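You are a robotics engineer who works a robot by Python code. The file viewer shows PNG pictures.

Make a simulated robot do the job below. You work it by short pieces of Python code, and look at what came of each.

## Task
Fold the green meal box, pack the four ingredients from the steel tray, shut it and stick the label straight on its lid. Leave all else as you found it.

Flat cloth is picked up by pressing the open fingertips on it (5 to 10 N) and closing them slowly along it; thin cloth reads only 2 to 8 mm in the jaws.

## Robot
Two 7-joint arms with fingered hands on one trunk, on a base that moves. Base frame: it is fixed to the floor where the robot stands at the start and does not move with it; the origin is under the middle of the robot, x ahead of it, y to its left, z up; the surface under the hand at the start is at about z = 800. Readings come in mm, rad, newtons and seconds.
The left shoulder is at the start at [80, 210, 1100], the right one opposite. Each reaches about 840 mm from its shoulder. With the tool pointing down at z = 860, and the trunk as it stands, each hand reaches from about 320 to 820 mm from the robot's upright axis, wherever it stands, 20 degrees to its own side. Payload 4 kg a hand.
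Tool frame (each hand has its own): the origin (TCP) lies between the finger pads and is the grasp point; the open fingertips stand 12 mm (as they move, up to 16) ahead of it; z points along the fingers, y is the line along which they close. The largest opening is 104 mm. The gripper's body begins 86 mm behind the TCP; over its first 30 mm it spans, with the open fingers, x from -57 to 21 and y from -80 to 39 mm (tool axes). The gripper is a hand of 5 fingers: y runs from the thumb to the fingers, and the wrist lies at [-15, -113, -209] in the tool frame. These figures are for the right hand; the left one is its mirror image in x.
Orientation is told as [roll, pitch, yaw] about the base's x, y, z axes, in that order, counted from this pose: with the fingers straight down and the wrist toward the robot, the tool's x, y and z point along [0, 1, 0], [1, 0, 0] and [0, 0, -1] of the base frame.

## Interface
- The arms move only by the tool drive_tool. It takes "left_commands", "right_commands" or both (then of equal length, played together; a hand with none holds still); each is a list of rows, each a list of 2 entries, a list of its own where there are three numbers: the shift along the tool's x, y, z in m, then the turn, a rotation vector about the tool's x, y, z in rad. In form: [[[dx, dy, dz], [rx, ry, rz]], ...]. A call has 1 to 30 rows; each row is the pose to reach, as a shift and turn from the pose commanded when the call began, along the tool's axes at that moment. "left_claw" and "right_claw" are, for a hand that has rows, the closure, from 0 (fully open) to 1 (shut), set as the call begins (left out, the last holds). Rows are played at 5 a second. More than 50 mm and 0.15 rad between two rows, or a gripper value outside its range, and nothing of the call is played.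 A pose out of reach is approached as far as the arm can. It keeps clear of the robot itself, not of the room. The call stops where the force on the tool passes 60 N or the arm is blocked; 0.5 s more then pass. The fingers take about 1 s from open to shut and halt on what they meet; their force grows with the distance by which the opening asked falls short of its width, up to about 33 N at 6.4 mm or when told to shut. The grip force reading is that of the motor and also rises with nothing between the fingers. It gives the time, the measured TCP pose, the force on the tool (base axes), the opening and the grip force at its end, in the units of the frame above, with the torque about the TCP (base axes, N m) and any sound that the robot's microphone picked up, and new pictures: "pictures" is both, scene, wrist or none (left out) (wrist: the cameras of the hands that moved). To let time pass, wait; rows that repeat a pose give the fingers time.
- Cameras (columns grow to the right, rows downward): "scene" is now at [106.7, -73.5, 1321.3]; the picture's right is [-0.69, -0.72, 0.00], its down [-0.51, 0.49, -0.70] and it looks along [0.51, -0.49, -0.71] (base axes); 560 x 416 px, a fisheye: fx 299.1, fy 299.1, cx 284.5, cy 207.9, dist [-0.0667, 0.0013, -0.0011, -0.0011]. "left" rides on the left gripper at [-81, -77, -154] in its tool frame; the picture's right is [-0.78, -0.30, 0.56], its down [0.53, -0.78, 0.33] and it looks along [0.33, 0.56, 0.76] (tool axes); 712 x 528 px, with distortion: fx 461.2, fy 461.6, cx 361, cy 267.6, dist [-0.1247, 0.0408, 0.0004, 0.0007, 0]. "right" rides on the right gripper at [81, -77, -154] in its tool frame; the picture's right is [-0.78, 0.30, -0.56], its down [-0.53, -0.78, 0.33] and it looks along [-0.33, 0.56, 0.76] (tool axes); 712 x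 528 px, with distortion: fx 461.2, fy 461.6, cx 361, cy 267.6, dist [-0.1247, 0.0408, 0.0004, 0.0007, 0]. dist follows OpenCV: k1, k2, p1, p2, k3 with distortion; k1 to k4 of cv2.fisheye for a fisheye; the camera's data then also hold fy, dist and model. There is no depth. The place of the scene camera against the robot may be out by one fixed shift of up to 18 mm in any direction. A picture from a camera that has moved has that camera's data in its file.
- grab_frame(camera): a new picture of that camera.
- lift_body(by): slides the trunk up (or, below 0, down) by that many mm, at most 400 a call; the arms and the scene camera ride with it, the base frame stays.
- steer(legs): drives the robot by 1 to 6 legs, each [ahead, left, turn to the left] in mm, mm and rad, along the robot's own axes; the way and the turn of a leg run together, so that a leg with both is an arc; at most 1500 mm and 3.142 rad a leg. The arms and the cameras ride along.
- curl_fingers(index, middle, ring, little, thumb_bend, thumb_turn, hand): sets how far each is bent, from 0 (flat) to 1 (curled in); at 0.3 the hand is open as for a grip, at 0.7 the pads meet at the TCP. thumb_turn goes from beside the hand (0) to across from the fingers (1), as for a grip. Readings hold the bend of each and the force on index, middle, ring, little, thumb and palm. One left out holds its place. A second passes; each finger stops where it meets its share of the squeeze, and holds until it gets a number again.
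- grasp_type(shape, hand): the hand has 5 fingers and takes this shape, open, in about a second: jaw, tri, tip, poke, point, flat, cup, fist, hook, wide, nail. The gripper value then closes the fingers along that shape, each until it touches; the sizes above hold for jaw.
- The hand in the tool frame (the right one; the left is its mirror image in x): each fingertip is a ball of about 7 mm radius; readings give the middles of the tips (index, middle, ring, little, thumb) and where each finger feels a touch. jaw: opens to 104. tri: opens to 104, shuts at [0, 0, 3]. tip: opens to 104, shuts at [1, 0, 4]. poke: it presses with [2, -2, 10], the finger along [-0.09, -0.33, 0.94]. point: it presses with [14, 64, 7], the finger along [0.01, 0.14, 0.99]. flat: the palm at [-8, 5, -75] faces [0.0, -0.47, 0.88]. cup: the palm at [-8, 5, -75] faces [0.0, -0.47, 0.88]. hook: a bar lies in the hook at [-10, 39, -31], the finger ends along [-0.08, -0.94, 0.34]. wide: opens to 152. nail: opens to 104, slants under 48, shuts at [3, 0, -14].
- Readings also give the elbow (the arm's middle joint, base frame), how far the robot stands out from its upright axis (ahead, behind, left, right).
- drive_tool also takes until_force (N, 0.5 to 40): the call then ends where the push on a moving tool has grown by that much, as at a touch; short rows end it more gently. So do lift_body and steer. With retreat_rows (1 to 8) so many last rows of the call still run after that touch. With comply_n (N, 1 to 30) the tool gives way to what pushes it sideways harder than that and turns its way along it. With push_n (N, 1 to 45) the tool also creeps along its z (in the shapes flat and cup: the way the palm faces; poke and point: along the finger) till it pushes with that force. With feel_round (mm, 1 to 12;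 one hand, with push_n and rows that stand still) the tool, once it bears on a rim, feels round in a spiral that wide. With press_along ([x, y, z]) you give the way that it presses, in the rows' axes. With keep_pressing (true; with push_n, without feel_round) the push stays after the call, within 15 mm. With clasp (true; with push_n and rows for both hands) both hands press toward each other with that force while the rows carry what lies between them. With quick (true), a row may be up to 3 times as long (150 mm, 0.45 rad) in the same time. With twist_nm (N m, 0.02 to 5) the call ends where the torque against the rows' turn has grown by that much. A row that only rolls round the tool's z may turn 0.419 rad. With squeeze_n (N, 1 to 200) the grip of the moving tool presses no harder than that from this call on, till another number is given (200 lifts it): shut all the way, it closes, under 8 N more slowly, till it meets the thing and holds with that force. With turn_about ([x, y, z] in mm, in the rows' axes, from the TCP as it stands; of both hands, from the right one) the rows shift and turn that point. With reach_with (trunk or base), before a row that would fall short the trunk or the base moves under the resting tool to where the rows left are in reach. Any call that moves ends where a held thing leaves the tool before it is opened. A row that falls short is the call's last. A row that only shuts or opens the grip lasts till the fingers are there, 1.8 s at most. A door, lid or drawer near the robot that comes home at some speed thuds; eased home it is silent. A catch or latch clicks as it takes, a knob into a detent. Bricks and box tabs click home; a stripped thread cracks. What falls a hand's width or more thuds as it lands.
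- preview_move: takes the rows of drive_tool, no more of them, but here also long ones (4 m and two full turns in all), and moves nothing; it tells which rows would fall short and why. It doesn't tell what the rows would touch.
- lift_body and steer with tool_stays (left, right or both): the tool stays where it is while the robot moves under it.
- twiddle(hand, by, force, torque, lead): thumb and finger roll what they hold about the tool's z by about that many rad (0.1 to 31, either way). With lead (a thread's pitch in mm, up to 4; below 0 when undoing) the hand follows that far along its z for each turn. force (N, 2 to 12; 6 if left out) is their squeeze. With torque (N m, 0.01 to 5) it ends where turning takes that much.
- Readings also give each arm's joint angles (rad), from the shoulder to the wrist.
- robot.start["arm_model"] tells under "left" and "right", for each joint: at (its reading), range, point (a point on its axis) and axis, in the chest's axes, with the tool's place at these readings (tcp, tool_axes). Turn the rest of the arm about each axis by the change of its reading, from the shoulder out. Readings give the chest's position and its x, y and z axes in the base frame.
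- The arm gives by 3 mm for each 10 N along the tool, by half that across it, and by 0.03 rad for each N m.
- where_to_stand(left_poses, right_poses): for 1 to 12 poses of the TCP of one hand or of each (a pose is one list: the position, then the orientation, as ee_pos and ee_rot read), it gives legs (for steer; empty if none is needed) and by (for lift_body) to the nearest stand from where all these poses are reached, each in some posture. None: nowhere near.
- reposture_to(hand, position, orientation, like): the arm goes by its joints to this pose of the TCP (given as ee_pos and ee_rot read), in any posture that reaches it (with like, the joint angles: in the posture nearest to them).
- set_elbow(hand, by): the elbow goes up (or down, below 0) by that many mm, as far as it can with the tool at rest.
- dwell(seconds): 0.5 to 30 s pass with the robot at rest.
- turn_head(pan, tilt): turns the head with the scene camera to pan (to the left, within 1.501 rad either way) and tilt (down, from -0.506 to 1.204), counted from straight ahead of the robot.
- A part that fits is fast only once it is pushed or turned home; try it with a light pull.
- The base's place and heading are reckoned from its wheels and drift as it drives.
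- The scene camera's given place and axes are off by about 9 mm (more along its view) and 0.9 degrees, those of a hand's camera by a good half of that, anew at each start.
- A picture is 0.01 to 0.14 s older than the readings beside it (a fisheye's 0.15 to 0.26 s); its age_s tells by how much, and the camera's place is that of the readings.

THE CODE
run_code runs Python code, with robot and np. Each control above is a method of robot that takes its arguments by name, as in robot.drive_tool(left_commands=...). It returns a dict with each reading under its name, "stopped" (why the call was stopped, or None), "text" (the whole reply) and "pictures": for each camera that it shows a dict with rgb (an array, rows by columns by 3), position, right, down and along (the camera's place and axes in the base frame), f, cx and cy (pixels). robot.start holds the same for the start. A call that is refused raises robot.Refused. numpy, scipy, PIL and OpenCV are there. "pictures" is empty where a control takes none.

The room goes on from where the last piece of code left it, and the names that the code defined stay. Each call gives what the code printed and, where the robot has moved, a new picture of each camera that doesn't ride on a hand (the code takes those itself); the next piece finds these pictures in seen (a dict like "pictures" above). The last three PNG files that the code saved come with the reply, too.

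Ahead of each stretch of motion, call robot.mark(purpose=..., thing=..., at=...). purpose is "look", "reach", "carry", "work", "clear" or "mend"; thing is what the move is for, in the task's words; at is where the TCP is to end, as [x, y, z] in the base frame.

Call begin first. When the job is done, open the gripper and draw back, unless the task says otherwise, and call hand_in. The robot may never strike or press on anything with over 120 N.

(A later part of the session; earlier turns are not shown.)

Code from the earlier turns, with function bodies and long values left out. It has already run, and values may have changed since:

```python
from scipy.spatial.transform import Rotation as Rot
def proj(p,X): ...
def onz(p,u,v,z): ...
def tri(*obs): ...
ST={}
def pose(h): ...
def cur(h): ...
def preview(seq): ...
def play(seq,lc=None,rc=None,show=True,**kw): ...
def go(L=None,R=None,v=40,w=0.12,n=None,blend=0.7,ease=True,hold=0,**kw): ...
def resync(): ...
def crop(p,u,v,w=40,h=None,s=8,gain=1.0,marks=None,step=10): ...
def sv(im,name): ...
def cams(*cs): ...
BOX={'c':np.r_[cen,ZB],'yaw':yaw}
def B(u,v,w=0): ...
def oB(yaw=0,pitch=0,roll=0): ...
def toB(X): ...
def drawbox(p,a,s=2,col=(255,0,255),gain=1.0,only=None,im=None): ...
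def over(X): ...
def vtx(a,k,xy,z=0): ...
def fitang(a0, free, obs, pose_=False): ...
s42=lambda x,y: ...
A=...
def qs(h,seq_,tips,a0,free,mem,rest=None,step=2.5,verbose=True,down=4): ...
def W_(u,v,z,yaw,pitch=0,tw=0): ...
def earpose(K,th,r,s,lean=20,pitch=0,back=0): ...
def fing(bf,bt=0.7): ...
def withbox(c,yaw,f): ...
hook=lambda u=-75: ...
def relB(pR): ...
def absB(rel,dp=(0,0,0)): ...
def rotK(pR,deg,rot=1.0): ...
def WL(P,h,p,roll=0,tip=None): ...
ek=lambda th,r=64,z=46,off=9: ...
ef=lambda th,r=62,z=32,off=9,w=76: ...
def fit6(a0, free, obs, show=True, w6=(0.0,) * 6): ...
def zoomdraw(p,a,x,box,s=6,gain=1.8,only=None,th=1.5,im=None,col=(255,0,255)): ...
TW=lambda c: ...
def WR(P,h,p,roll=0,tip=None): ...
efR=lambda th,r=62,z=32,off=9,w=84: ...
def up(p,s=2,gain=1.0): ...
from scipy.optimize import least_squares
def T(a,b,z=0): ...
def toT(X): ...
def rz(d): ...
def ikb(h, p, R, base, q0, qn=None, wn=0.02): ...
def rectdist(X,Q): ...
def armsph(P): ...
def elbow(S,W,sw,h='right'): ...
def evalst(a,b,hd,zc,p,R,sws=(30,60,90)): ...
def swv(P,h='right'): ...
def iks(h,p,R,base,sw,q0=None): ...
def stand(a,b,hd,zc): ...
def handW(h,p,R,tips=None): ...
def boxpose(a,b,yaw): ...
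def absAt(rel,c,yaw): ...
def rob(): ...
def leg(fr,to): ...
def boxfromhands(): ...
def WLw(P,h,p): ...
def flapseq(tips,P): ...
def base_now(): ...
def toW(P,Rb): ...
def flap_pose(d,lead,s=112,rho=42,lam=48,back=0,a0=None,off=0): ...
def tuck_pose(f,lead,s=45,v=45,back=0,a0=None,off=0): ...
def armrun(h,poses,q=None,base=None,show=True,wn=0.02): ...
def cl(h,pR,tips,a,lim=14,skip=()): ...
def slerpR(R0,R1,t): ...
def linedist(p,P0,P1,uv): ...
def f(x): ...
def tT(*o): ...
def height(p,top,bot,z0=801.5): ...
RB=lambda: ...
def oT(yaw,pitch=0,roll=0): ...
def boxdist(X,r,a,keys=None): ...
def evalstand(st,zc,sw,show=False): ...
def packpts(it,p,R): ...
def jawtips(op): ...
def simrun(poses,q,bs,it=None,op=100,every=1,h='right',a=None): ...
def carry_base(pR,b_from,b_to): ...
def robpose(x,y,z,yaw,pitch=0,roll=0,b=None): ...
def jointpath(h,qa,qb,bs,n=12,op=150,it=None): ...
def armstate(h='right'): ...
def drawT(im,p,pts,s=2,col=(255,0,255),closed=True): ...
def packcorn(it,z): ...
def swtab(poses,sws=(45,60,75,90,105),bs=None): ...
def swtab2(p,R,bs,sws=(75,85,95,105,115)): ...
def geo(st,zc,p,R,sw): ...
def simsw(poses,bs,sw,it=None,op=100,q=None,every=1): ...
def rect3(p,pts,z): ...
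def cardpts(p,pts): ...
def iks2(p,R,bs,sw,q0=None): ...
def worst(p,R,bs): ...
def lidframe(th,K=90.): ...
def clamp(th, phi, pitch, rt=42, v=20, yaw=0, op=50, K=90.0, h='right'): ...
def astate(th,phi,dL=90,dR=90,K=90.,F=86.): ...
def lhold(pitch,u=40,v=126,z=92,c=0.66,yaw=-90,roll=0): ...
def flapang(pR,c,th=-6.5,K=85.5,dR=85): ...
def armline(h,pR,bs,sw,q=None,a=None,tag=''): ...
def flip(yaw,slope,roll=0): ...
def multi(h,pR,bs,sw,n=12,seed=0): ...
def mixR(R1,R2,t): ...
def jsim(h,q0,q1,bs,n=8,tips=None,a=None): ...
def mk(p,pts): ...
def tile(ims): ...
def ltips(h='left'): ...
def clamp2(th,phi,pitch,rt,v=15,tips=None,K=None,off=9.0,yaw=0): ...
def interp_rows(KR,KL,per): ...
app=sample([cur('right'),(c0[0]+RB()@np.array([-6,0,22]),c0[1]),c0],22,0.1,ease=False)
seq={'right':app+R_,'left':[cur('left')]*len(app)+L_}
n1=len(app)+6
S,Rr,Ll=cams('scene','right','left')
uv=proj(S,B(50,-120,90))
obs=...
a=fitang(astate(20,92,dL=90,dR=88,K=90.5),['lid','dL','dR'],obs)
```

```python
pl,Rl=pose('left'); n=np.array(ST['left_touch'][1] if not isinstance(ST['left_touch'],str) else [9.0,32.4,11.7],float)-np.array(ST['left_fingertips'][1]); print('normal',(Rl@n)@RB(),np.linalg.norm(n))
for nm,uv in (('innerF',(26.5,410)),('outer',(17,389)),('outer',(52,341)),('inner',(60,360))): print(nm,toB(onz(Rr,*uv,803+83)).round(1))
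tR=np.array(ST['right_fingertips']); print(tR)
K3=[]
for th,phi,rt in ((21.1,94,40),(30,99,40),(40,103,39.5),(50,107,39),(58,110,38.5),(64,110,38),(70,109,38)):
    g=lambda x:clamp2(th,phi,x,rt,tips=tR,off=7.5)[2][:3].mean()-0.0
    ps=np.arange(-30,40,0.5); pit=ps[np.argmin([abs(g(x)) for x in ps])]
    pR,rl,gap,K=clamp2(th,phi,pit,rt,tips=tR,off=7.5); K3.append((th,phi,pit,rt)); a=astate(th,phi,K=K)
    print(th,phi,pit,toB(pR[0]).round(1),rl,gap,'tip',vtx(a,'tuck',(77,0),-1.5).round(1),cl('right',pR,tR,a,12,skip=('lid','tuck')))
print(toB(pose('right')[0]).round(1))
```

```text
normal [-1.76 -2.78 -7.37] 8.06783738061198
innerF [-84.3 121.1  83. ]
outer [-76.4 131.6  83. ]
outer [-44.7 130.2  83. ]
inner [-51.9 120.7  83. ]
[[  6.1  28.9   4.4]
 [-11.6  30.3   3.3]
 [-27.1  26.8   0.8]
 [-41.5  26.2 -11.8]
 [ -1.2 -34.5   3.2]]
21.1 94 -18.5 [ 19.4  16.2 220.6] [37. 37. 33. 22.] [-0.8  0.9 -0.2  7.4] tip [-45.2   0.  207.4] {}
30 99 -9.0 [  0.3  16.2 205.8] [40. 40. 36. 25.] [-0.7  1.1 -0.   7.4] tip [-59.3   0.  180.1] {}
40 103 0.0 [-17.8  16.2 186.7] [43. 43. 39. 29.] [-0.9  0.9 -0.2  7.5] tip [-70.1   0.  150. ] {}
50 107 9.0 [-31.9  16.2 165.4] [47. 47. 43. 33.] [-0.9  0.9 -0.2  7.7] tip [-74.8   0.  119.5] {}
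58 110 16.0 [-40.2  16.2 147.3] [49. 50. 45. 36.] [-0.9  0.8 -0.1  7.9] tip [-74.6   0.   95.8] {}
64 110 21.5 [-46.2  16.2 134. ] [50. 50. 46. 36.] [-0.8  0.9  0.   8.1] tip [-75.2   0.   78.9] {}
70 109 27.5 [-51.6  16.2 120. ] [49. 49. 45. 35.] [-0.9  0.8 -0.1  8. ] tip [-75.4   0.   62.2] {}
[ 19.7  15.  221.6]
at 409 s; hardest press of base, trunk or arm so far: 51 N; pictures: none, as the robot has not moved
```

```python
def lean(pR,dp,pt=np.array([9,32.4,11.7])):
    p,R=pR; P=p+R@pt; ax=RB()@np.array([-1.,0,0]); Rn=Rot.from_rotvec(ax*np.radians(dp)).as_matrix()@R; return (P-Rn@pt,Rn)
Lc=cur('left'); print(toB(Lc[0]).round(1),(lean(Lc,6)[1]@np.array([0,0,1.]))@RB(),(Lc[1]@np.array([0,0,1.]))@RB())
def rows3(K,per,tips,off=7.5,v=14):
    R_=[]
    for i in range(len(K)-1):
        for t in np.arange(1,per[i]+1)/per[i]:
            k=np.array(K[i])*(1-t)+np.array(K[i+1])*t; R_.append(clamp2(*k,tips=tips,off=off,v=v)[0])
    return R_
R_=rows3(K3[:5],[3,2,2,3],tR)
L_=[lean(Lc,6*min(1,(i+1)/6)) for i in range(len(R_))]
seq={'right':R_,'left':L_}
o=armrun('right',R_[::3]); preview(seq)
```

```text
[  9.9 159.4  73.9] [ 0.   -0.62 -0.79] [ 0.   -0.53 -0.85]
0 [-0.97  0.67  0.41  1.43 -0.42 -1.69  0.35] 0.0 0.0 sw -15 elbow T [-177.  435. 1096.] wrist T [  72.  503. 1251.] card 291
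1 [-1.08  0.45  0.37  1.62 -0.46 -1.54  0.48] 0.0 0.0 sw -9 elbow T [-228.  403. 1064.] wrist T [   8.  509. 1217.] card 309
2 [-1.19  0.18  0.29  1.71 -0.6  -1.3   0.76] 0.0 0.0 sw -3 elbow T [-282.  345. 1044.] wrist T [ -63.  517. 1157.] card 325
3 [-1.24  0.07  0.24  1.7  -0.74 -1.18  0.96] 0.0 0.0 sw -1 elbow T [-300.  317. 1041.] wrist T [ -93.  520. 1120.] card 328
every row is in reach
left fingertips at the last pose, as now bent (base frame): [[723.0, 580.0, 888.0], [738.0, 574.0, 889.0], [756.0, 571.0, 891.0], [772.0, 572.0, 902.0], [746.0, 629.0, 848.0]]
right fingertips at the last pose, as now bent (base frame): [[673.0, 482.0, 954.0], [668.0, 466.0, 955.0], [658.0, 452.0, 956.0], [650.0, 439.0, 968.0], [612.0, 496.0, 937.0]]
at 409 s; hardest press of base, trunk or arm so far: 51 N; pictures: scene
```

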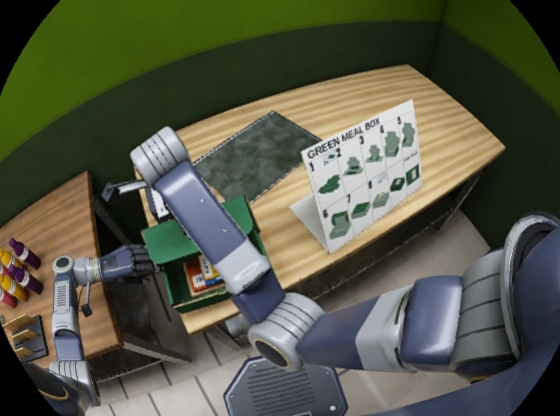

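```python
r=play(seq)
print(ltips().round(1)[:2], ltips('right').round(1)); armstate('right')
S,Rr,Ll=cams('scene','right','left'); a=astate(58,110,dL=90,dR=90,K=90.5)
sv(drawbox(Ll,a,2,gain=1.6,only=('oL','F','lid','tuck')),'c.png'); sv(drawbox(Rr,a,1.5,gain=1.2,only=('oL','lid','tuck','F')),'b.png')
```

```text
t 411.2 stopped None
  right p [643.5 487.4 952.5] rpy° [  0.1 -16.3 -19.5] F [-3.6, 2.0, 5.0] T [0.02, -0.08, -0.05] open 49.6 ff [2.3, 2.1, 0.1, 0.0, 4.6, 0.1] elb [230.9, 379.8, 1038.2]
  left p [737.1 603.9 875.1] rpy° [   0.3  -38.2 -110. ] F [-0.7, -0.3, 4.9] T [-0.23, 0.0, -0.03] open 51.3 ff [0.3, 5.6, 0.0, 0.0, 0.0, 0.0] elb [549.7, 842.2, 1089.2]
  | left_touch: [-, [8.7, 31.2, 11.6], -, -, -]
  | right_touch: [[6.5, 25.4, 6.9], [-7.6, 27.7, 10.2], -, -, [0.0, -31.1, 5.7]]
  | left joints allow a turn about the tool's z of: [1.047, -2.443]
  | right joints allow a turn about the tool's z of: [2.618, -4.538]
  | hardest press of base, trunk or arm so far: 51 N
[[  1.7 129.3  89.2]
 [ 19.4 130.2  88.5]] [[-10.2  22.8 153.6]
 [-10.8   5.5 154.8]
 [-14.8  -9.6 156.2]
 [-18.9 -24.5 168.1]
 [-74.2  18.9 136.7]]
q [-1.28  0.08  0.28  1.7  -0.75 -1.19  0.96] swivel -1.4 elbow [-302.  318. 1038.] card 332 box (214, 'tuck') chest z 1341.2
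at 411 s; hardest press of base, trunk or arm so far: 51 N; pictures: scene, c.png, b.png
```

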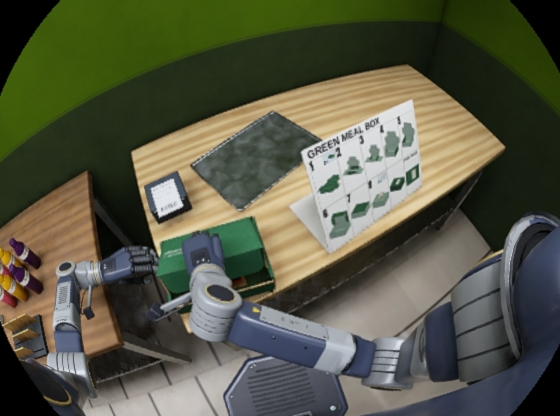

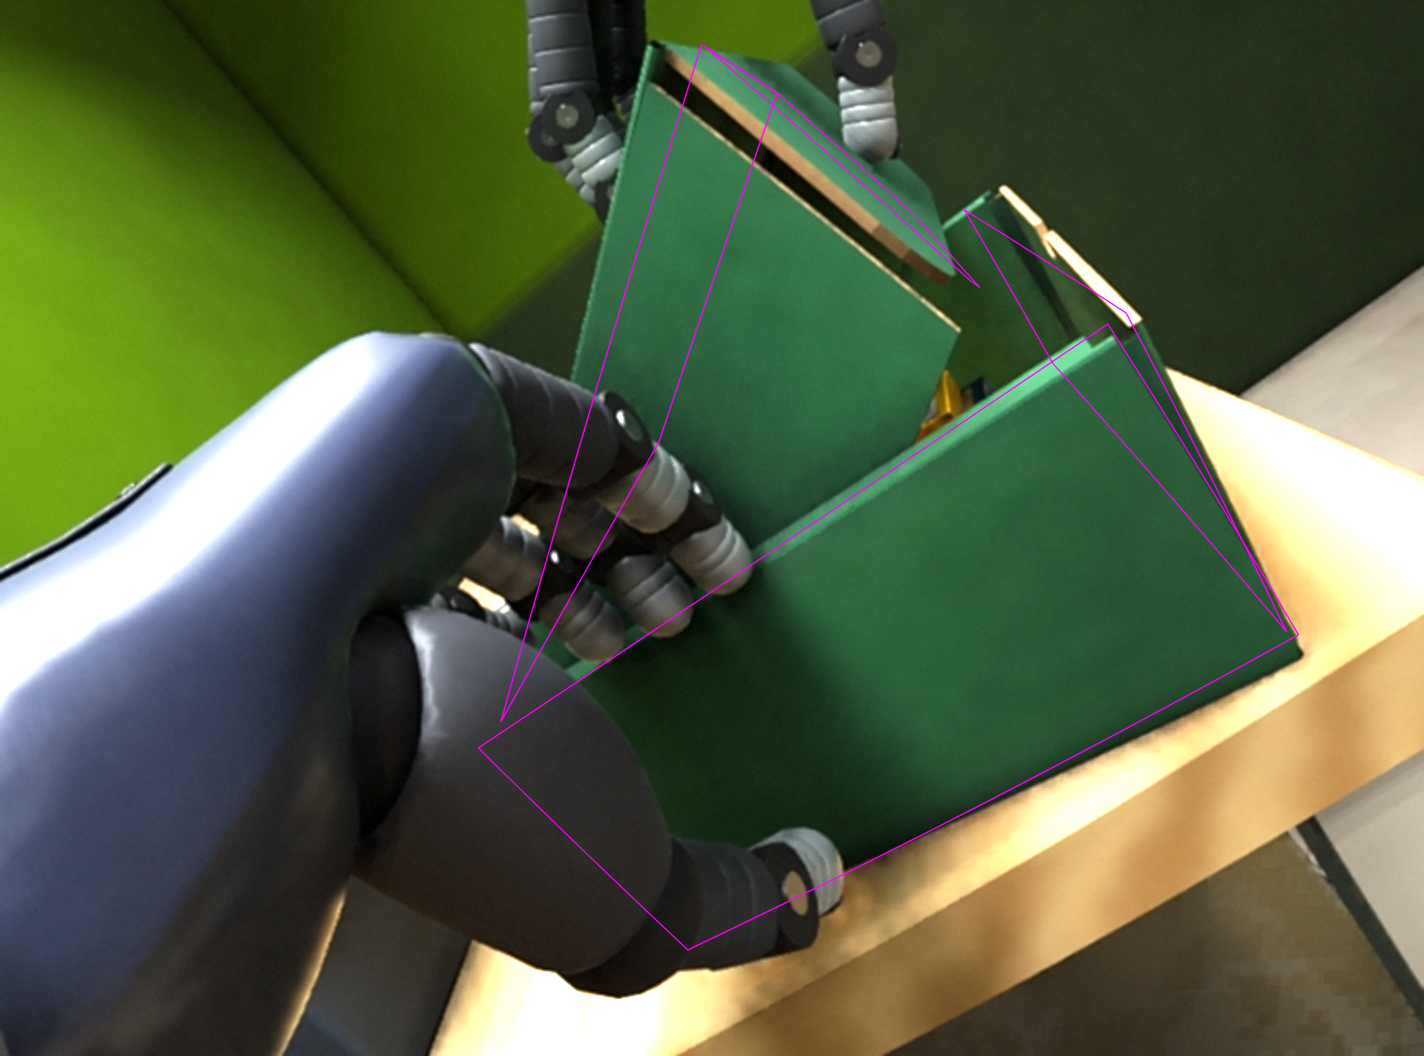

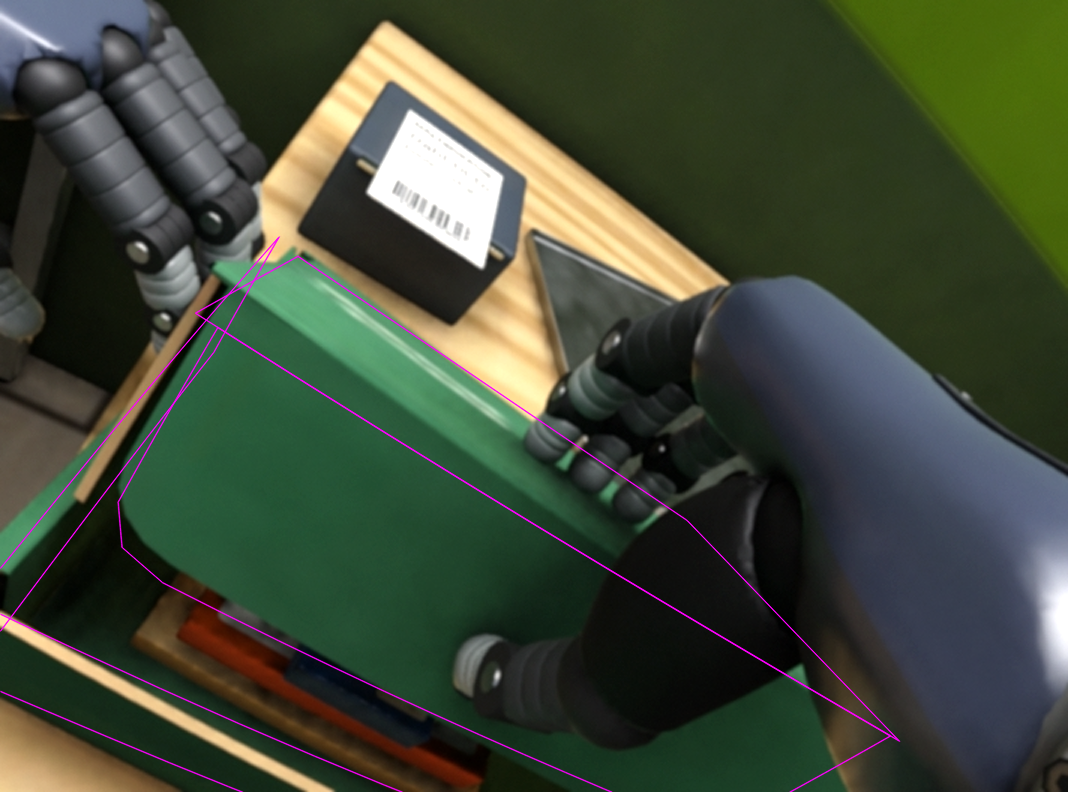

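```python
obs=[(Ll,'lid',(168.5,117),327.5,22),(Ll,'lid',(168.5,-117),395,33.5),(Ll,'tuck',(77,93),475,139.5),(Ll,'tuck',(58,112),437.5,114.5),(Ll,'oL',(-88,0),650,326),(Ll,'F',(-83,125),568.5,160.5),(Ll,'F',(-83,-125),501.5,93.5),(Ll,'oL',(-88,84),556,169),(Ll,'dL',(136,73),480,165),
 (Rr,'lid',(168.5,117),144,177),(Rr,'dL',(136,73),53.5,333),(Rr,'tuck',(77,93),105,378)]
old=dict(BOX)
a=fitang(astate(55,106,dL=88,dR=90,K=90.5),['lid','dL','tuck','F'],obs,pose_=True)
print(toT(BOX['c']).round(1),BOX['yaw']+13.6, toT(old['c']).round(1),old['yaw']+13.6)
print('tip',vtx(a,'tuck',(77,0),-1.5).round(1),'F top',vtx(a,'F',(-83,0),1.5).round(1)); print(ltips().round(1)[:2], ltips('right').round(1))
pl,Rl=pose('left'); print('contact',toB(pl+Rl@np.array([8.7,31.2,11.6])).round(1))
sv(drawbox(Ll,a,2,gain=1.6,only=('oL','F','lid','tuck','dL')),'c.png'); sv(drawbox(Rr,a,1.5,gain=1.2,only=('oL','tL','lid','tuck','F')),'b.png'); sv(drawbox(S,a,3,gain=1.2,only=('oL','oR','lid','tuck','F'))[550:1050,350:950],'a.png')
```

```text
{'lid': 55.1, 'dL': 89.9, 'tuck': 111.5, 'F': 83.7} [-6.28  1.41 -4.2 ] res [-0.7 -2.4 -1.2 -2.2  1.4 -1.7  6.3  1.5 -2.8  0.9 -0.4 -1.4 -0.8 -1.6 -6.3  0.4 -1.2 -4.4 -5.8  1.8 -0.6  0.4  1.5 -8.3]
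[106.5 498.1 803. ] -10.179288523658139 [113.  498.2 803. ] -5.976935668232931
tip [-71.9   0.  102. ] F top [-94.1   0.   81.2]
[[ -1.5 130.3  89.2]
 [ 16.1 132.6  88.5]] [[ -5.6  23.2 153.6]
 [ -4.8   5.9 154.8]
 [ -7.7  -9.5 156.2]
 [-10.7 -24.5 168.1]
 [-69.   14.6 136.7]]
contact [ 13.9 128.6  82.3]
at 411 s; hardest press of base, trunk or arm so far: 51 N; pictures: c.png, b.png, a.png
```

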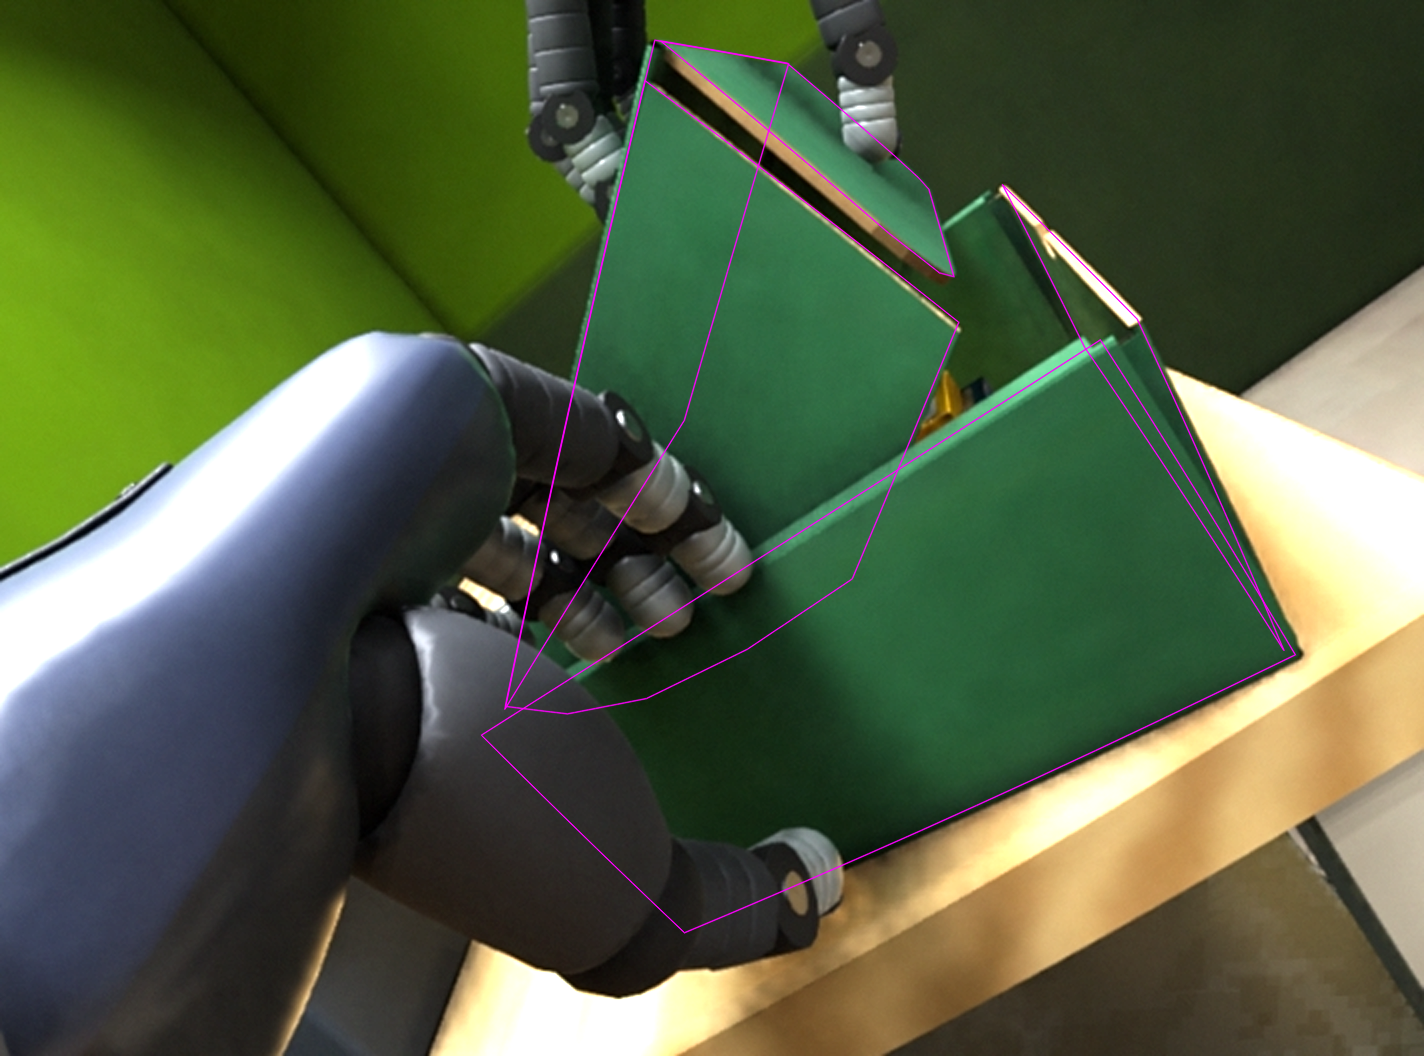

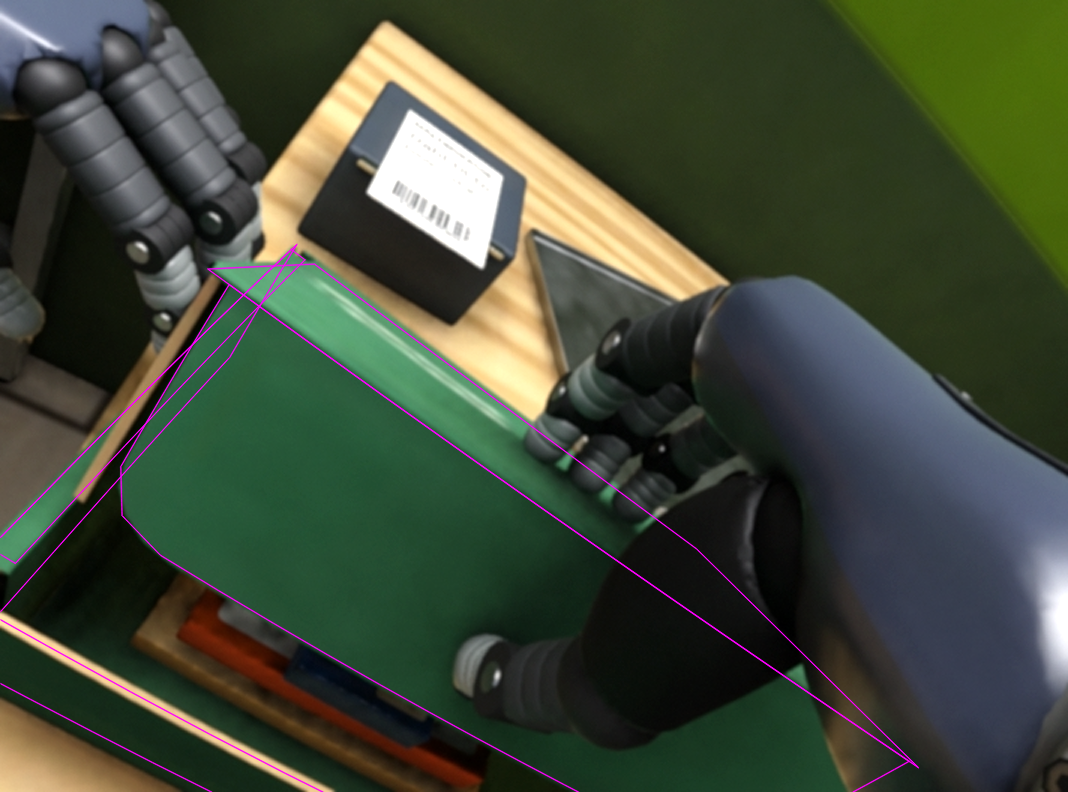

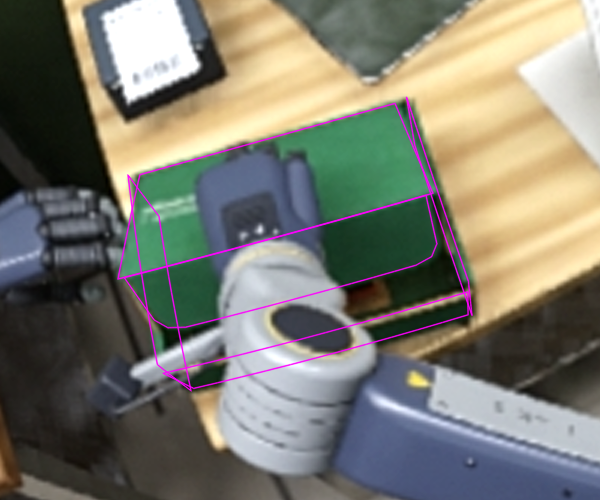

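```python
A.update(a); tR=np.array(ST['right_fingertips']); mF=(tR[0]+tR[1])/2
pr,Rr_=pose('right'); Fm=toB(pr+Rr_@mF); H,d=lidframe(55.6,90.5); C=H+168.5*d(55.6); print('rl',-(Fm-C)@d(55.6),'off',(Fm-C)@d(55.6-90),Fm.round(1))
yw=old['yaw']-BOX['yaw']
def fpose(th,pitch,rl,v=14.5,off=8.5,yaw=yw):
    H,d=lidframe(th,90.5); C=H+168.5*d(th); Fp=C-rl*d(th)+off*d(th-90); Fp[1]=v
    R=oB(yaw,pitch); return (B(*Fp)-R@mF,R)
K4=[(55.6,16.3,54),(62,20,52),(68,22,50),(74,17,48),(80,8,46),(85,0,45),(90,-5,44),(93,-5,44)]
for th,pit,rl in K4:
    pR=fpose(th,pit,rl); tb=toB(pR[0]+pR[1]@tR[4]); H,d=lidframe(th,90.5); C=H+168.5*d(th); rel=tb-C; rel[1]=0
    dist=np.linalg.norm(rel); ang=np.degrees(np.arctan2(-rel[0],rel[2]))+np.degrees(np.arcsin(min(1,7.5/dist)))-th
    print(th,pit,toB(pR[0]).round(1),'thumb',tb.round(0),'r',round(dist),'phi',round(ang),'tip',vtx(astate(th,ang,K=90.5),'tuck',(77,0),-1.5).round(0),cl('right',pR,tR,astate(th,95,F=84,K=90.5),15,skip=('tuck',)))
print(toB(pr).round(1))
```

```text
rl 52.347655437575234 off 8.610118184662397 [ -5.2  14.6 154.2]
55.6 16.3 [-34.3  15.2 148.5] thumb [-68.  15. 136.] r 43 phi 115 tip [-67.   0. 101.] {'lid': (-0.7, 'I1.0')}
62 20 [-43.2  15.2 137. ] thumb [-76.  15. 122.] r 41 phi 110 tip [-75.   0.  84.] {'lid': (-0.7, 'I1.0')}
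68 22 [-50.7  15.3 126. ] thumb [-83.  15. 110.] r 37 phi 104 tip [-82.   0.  69.] {'lid': (-0.6, 'I1.0')}
74 17 [-58.1  15.2 117.8] thumb [-91.  15. 105.] r 28 phi 89 tip [-101.    0.   55.] {'F': (14.9, 'T1.0'), 'lid': (-0.7, 'I1.0')}
80 8 [-64.2  15.2 110.8] thumb [-99.  15. 103.] r 20 phi 54 tip [-137.    0.   58.] {'F': (13.3, 'T1.0'), 'lid': (-0.7, 'I1.0')}
85 0 [-67.   15.2 104.7] thumb [-103.   15.  102.] r 21 phi 10 tip [-159.    0.   90.] {'F': (13.1, 'T1.0'), 'lid': (-0.7, 'I1.0')}
90 -5 [-68.8  15.2  96.6] thumb [-105.   15.   97.] r 27 phi -19 tip [-155.    0.  108.] {'F': (9.3, 'T1.0'), 'lid': (-0.7, 'I1.0')}
93 -5 [-69.1  15.2  90.1] thumb [-105.   15.   90.] r 28 phi -26 tip [-153.    0.  104.] {'F': (4.4, 'T1.0'), 'lid': (-0.6, 'I1.0')}
[-35.6  15.2 149.5]
at 411 s; hardest press of base, trunk or arm so far: 51 N; pictures: none, as the robot has not moved
```

```python
K4[0]=(55.6,16.3,52.5); K4[1]=(62,20,51)
R_=[]
for i in range(len(K4)-1):
    for t in ((0.5,1) if i<len(K4)-2 else (1,)):
        k=np.array(K4[i])*(1-t)+np.array(K4[i+1])*t; R_.append(fpose(*k))
R_.append(fpose(95,-5,44))
robot.mark(purpose='work',thing='lid of the meal box',at=[float(x) for x in fpose(90,-5,44)[0]])
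r=play({'right':R_},until_force=12)
print(ltips().round(1)[:2], ltips('right').round(1)); print(ST['left_force'])
S,Rr,Ll=cams('scene','right','left'); a=astate(90,86,dL=90,dR=90,K=90,F=85)
sv(drawbox(Ll,a,2,gain=1.6,only=('oL','F','lid')),'c.png'); sv(drawbox(Rr,a,1.5,gain=1.2,only=('oL','lid','F')),'b.png')
```

```text
! right off by [2.  0.1 8.9]
t 415.2 stopped stopped in row 14 (right hand): the force on the tool changed by as much as was asked; the commanded pose now lies on the row's line, as far along as the tool got
  right p [614.9 501.  897.6] rpy° [  0.4   4.5 -19.7] F [0.4, -0.2, 1.8] T [-0.03, -0.08, 0.03] open 55.2 ff [2.2, 0.2, 0.0, 0.1, 0.0, 0.0] elb [251.8, 397.4, 1040.6]
  | left_touch: [[-10.1, 33.0, 12.3], -, -, -, -]
  | right_touch: [[9.9, 37.2, 11.9], -, -, -, -]
  | right joints allow a turn about the tool's z of: [2.443, -3.665]
  | hardest press of base, trunk or arm so far: 51 N
  | stopped in row 14 (right hand): the force on the tool changed by as much as was asked; the commanded pose now lies on the row's line, as far along as the tool got
[[  0.3 133.7  88.4]
 [ 17.2 131.9  90.1]] [[ -34.    25.1   88.1]
 [ -31.9    7.2   88.1]
 [ -30.4   -8.7   91.4]
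 [ -27.2  -23.1  103.4]
 [-103.4   13.7   94.2]]
[-1.1, -0.4, 4.1]
at 415 s; hardest press of base, trunk or arm so far: 51 N; pictures: scene, c.png, b.png
```

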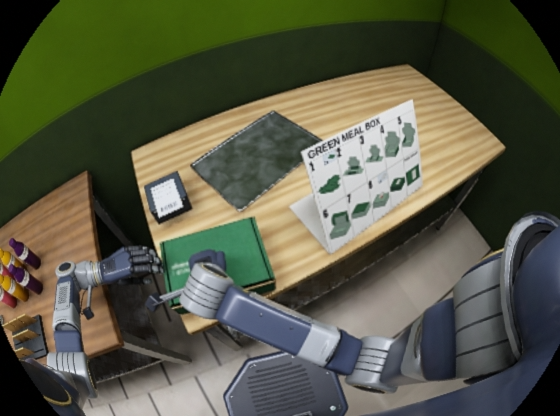

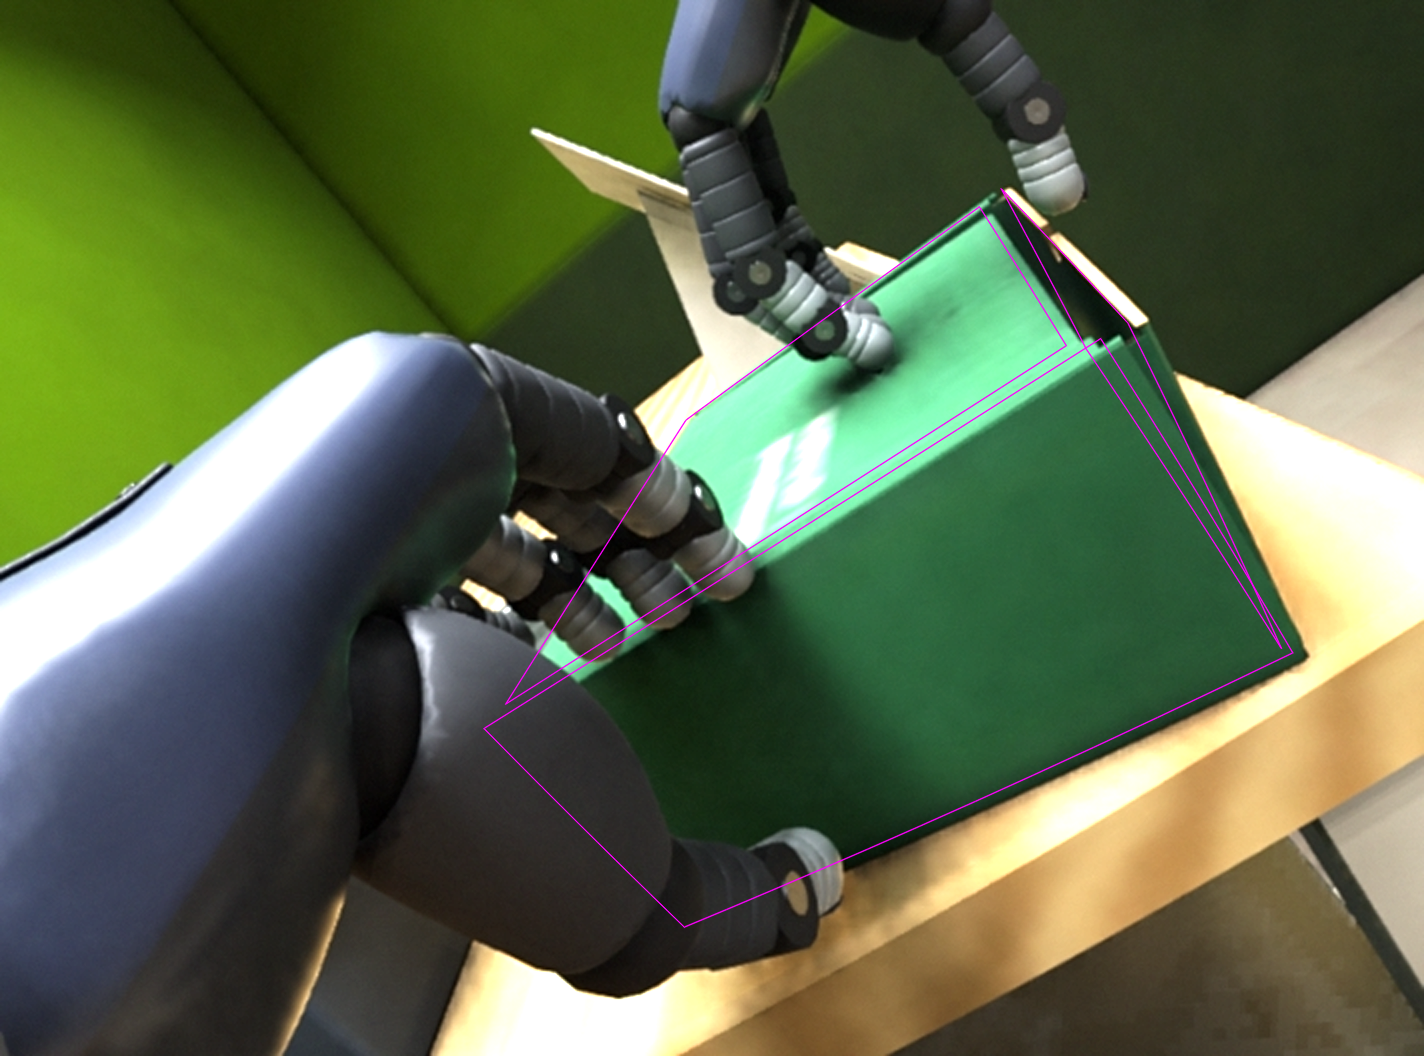

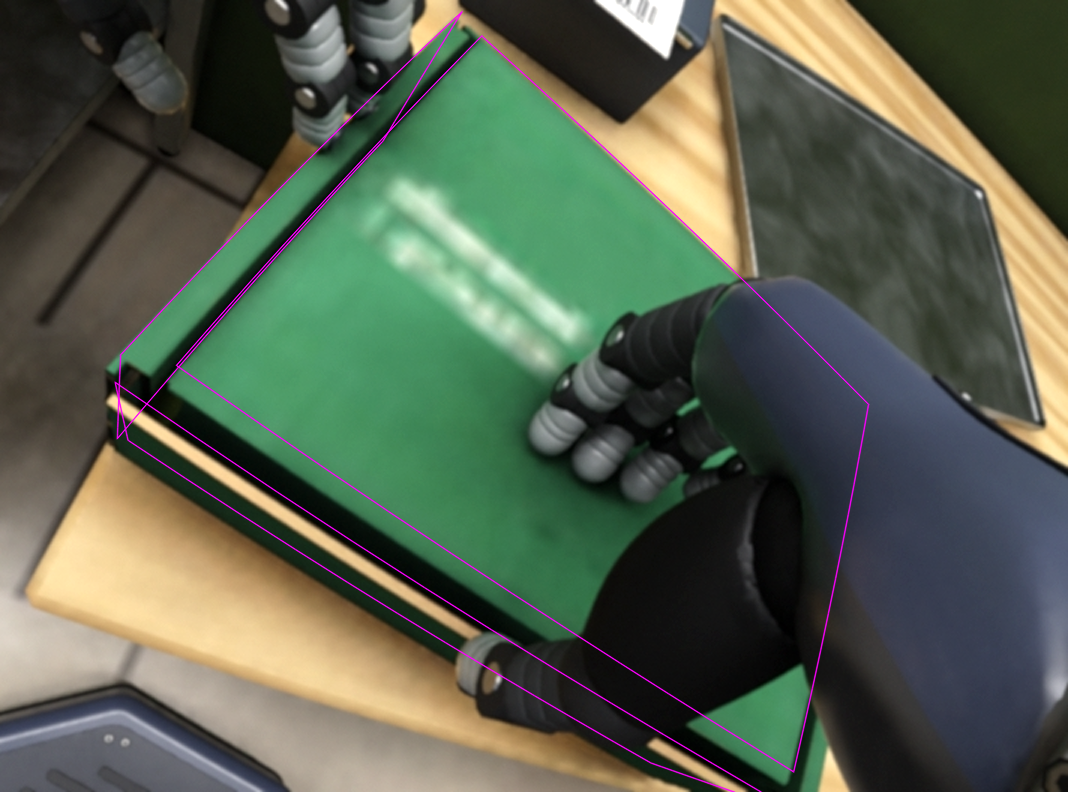

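```python
resync()
pr,Rr_=cur('right'); pl,Rl=cur('left')
RW=(B(-55,-20,150),oB(8,0)); LW=(pl+RB()@np.array([8,12,55]),Rl)
robot.mark(purpose='clear',thing='lid of the meal box',at=[float(x) for x in RW[0]])
r=go(R=[(pr+[0,0,20],Rr_),RW],L=[(pl+RB()@np.array([0,4,18]),Rl),LW],v=22,w=0.08)
S,Rr,Ll=cams('scene','right','left'); a=astate(90,86,dL=90,dR=90,K=90,F=85)
sv(up(Ll,2,1.5),'c.png'); sv(up(Rr,2,1.1),'b.png'); sv(crop(S,215,250,80,80,6,1.3,step=20),'a.png')
```

```text
! right off by [ 0.6  2.2 -2. ]
t 417.0 stopped None
  left p [750.5 612.6 928.6] rpy° [   0.   -38.2 -109.6] F [0.4, 0.4, -0.5] T [-0.03, 0.03, 0.01] open 51.6 ff [0.0, 0.1, 0.1, 0.0, 0.0, 0.0] elb [544.1, 850.6, 1088.8]
  right p [612.2 465.2 951. ] rpy° [ -0.1   0.7 -15.6] F [0.2, -0.1, 0.0] T [0.02, -0.03, 0.01] open 55.5 ff [0.0, 0.1, 0.1, 0.0, 0.0, 0.0] elb [240.0, 383.8, 1040.8]
  | left joints allow a turn about the tool's z of: [1.222, -4.538]
  | right joints allow a turn about the tool's z of: [2.967, -4.014]
  | hardest press of base, trunk or arm so far: 51 N
at 417 s; hardest press of base, trunk or arm so far: 51 N; pictures: scene, c.png, b.png, a.png
```

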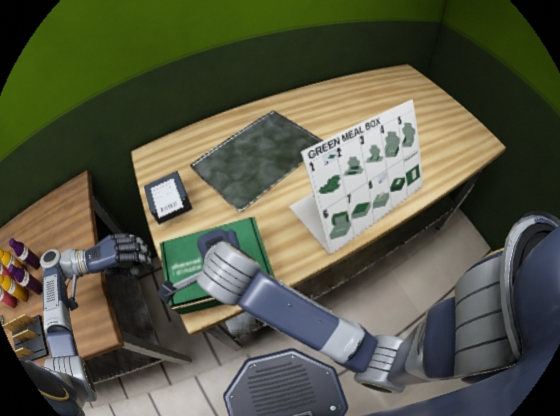

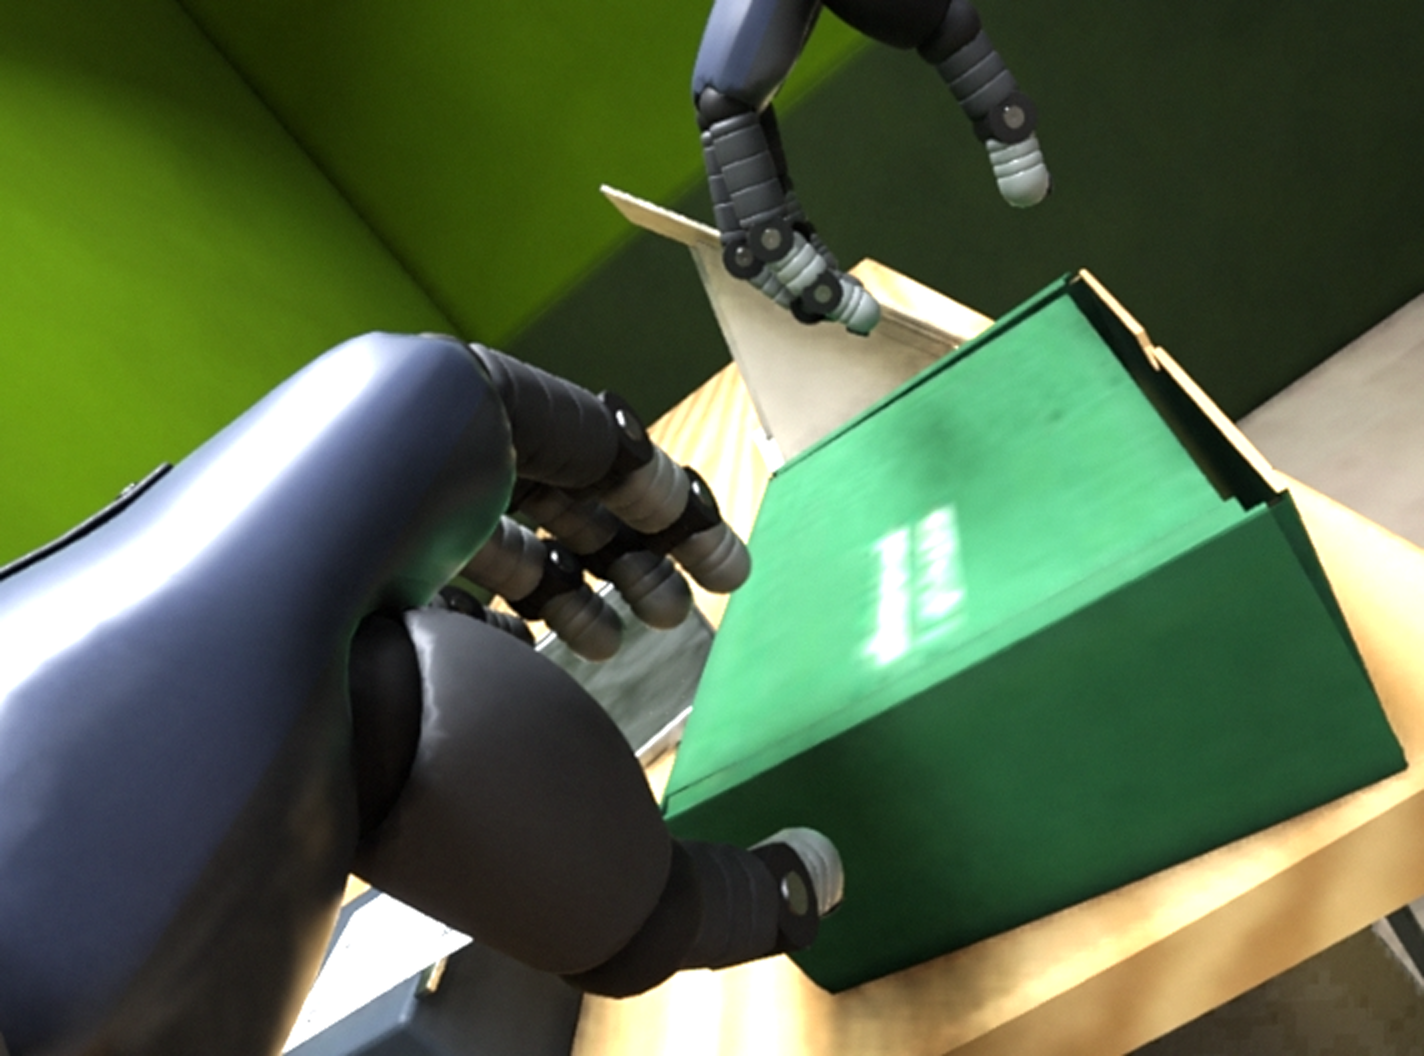

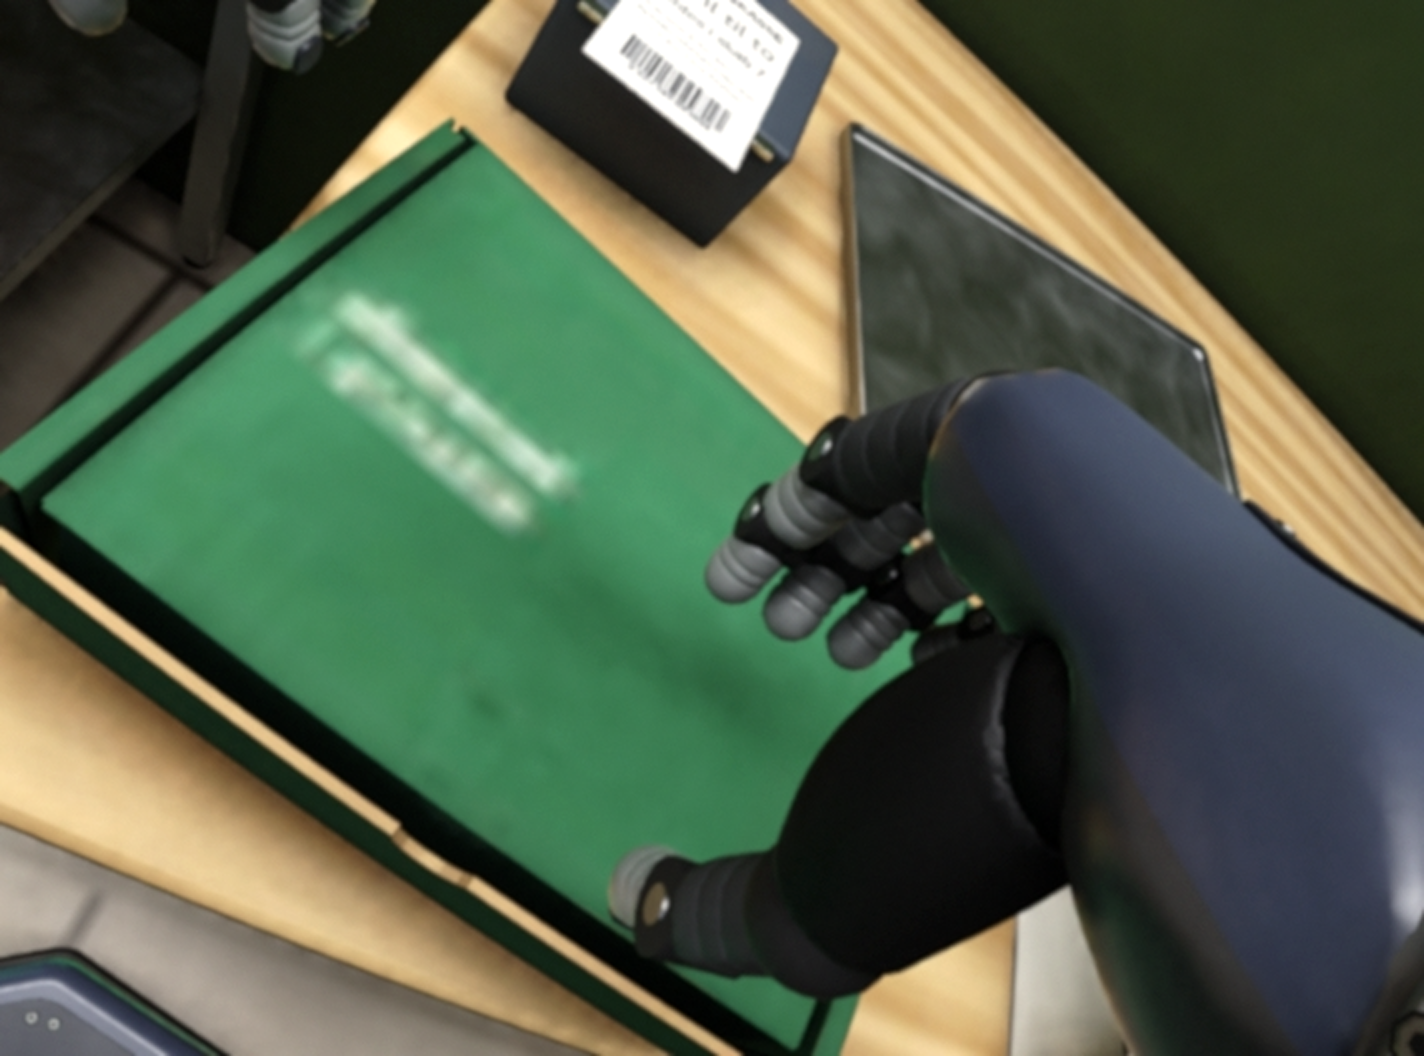

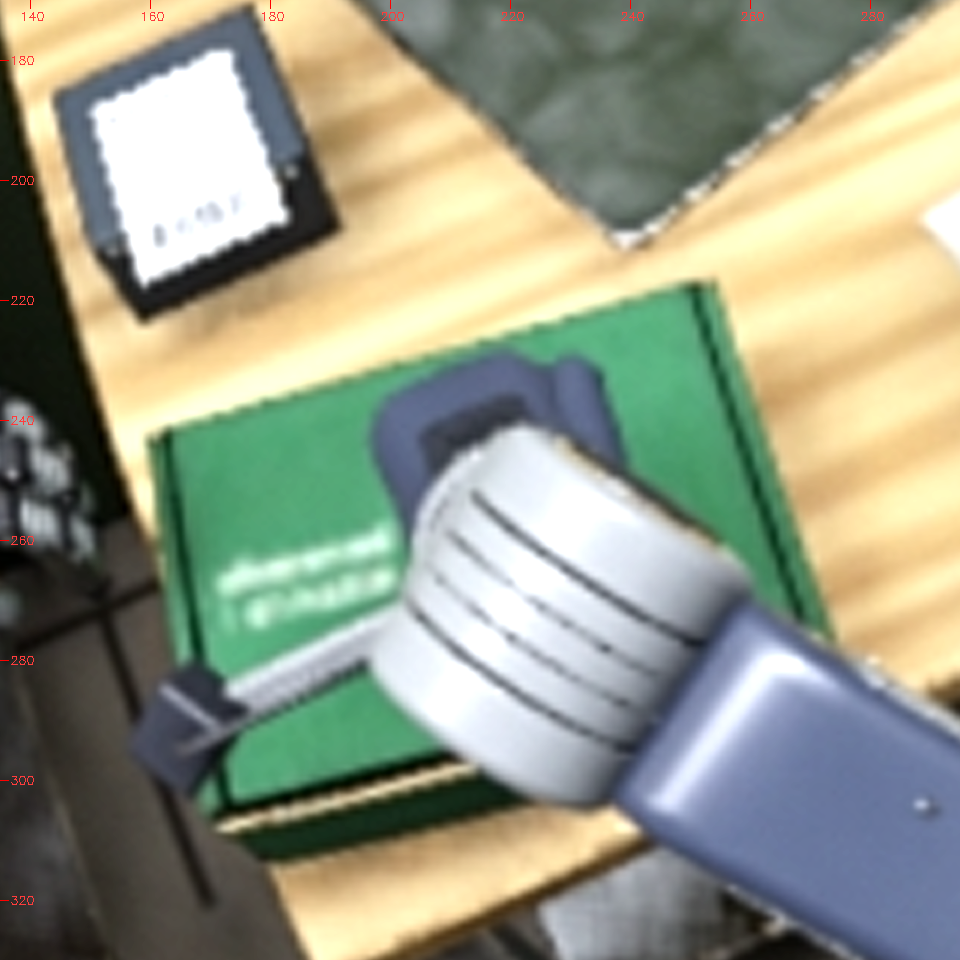

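```python
RL_,LL_,SL_=Rr,Ll,S
def fitpts(obs,z0=0,dz=False):
    def f(x):
        res=[]
        for p,pt,u,v in obs:
            X=BOX['c']+[x[0],x[1],0]+rz(BOX['yaw']+x[2])@np.array(pt,float); res+=list(proj(p,X)-[u,v])
        return res
    s=least_squares(f,[0,0,0],loss='soft_l1'); print(s.x.round(2),np.round(s.fun,1)); return s.x
for nm,uv in (('lidFL',(21.5,253.5)),('lidBL',(239,68.5)),('lidFR',(400,524)),('wallBL',(226,61)),('Ftop',(0,268)),('Ftop',(198,412)),('Ftop',(360,527))): print('R',nm,toB(onz(Rr,*uv,803+82.5)).round(1))
for nm,uv in (('lidFR',(534,145)),('lidBR',(387.5,239)),('FtopL',(641.5,241)),('FtopR',(541.5,136.5)),('wallFL',(633,253))): print('L',nm,toB(onz(Ll,*uv,803+82.5)).round(1))
print(toB(onz(Ll,704,383.5,799.8)).round(1),toB(onz(Ll,417.5,496,799.8)).round(1))
X,e=tri((Rr,400,524),(Ll,534,145)); print('tri lidFR',toB(X).round(1),e)
for nm,uv in (('wallBL',(135+148/6,170+440/6)),('wallBR',(135+716/6,170+283/6))): print('S',nm,toB(onz(S,*uv,803+83)).round(1))
for nm,uv in (('FL',(291,24.5)),('FR',(368,85)),('BR',(400,20))): print('label',nm,toT(onz(Rr,*uv,874)).round(1))
```

```text
R lidFL [-87.3 113.8  82.5]
R lidBL [ 84.9 117.6  82.5]
R lidFR [ -86.  -117.    82.5]
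R wallBL [ 82.  126.2  82.5]
R Ftop [-97.4 115.   82.5]
R Ftop [-96.3  10.5  82.5]
R Ftop [-98.7 -93.8  82.5]
L lidFR [ -85.7 -101.6   82.5]
L lidBR [  78.7 -111.8   82.5]
L FtopL [-96.7 124.6  82.5]
L FtopR [ -95.2 -111.5   82.5]
L wallFL [-90.9 129.9  82.5]
[-90.3 127.6  -3.2] [ 83.  127.6  -3.2]
tri lidFR [ -85.5 -120.4   77.6] [0.7095673972096911, 0.7095673972097458]
S wallBL [ 81.7 125.9  83. ]
S wallBR [  81.  -132.8   83. ]
label FL [297.6 590.6 874. ]
label FR [298.1 514.  874. ]
label BR [413.9 513.4 874. ]
at 417 s; hardest press of base, trunk or arm so far: 51 N; pictures: none, as the robot has not moved
```

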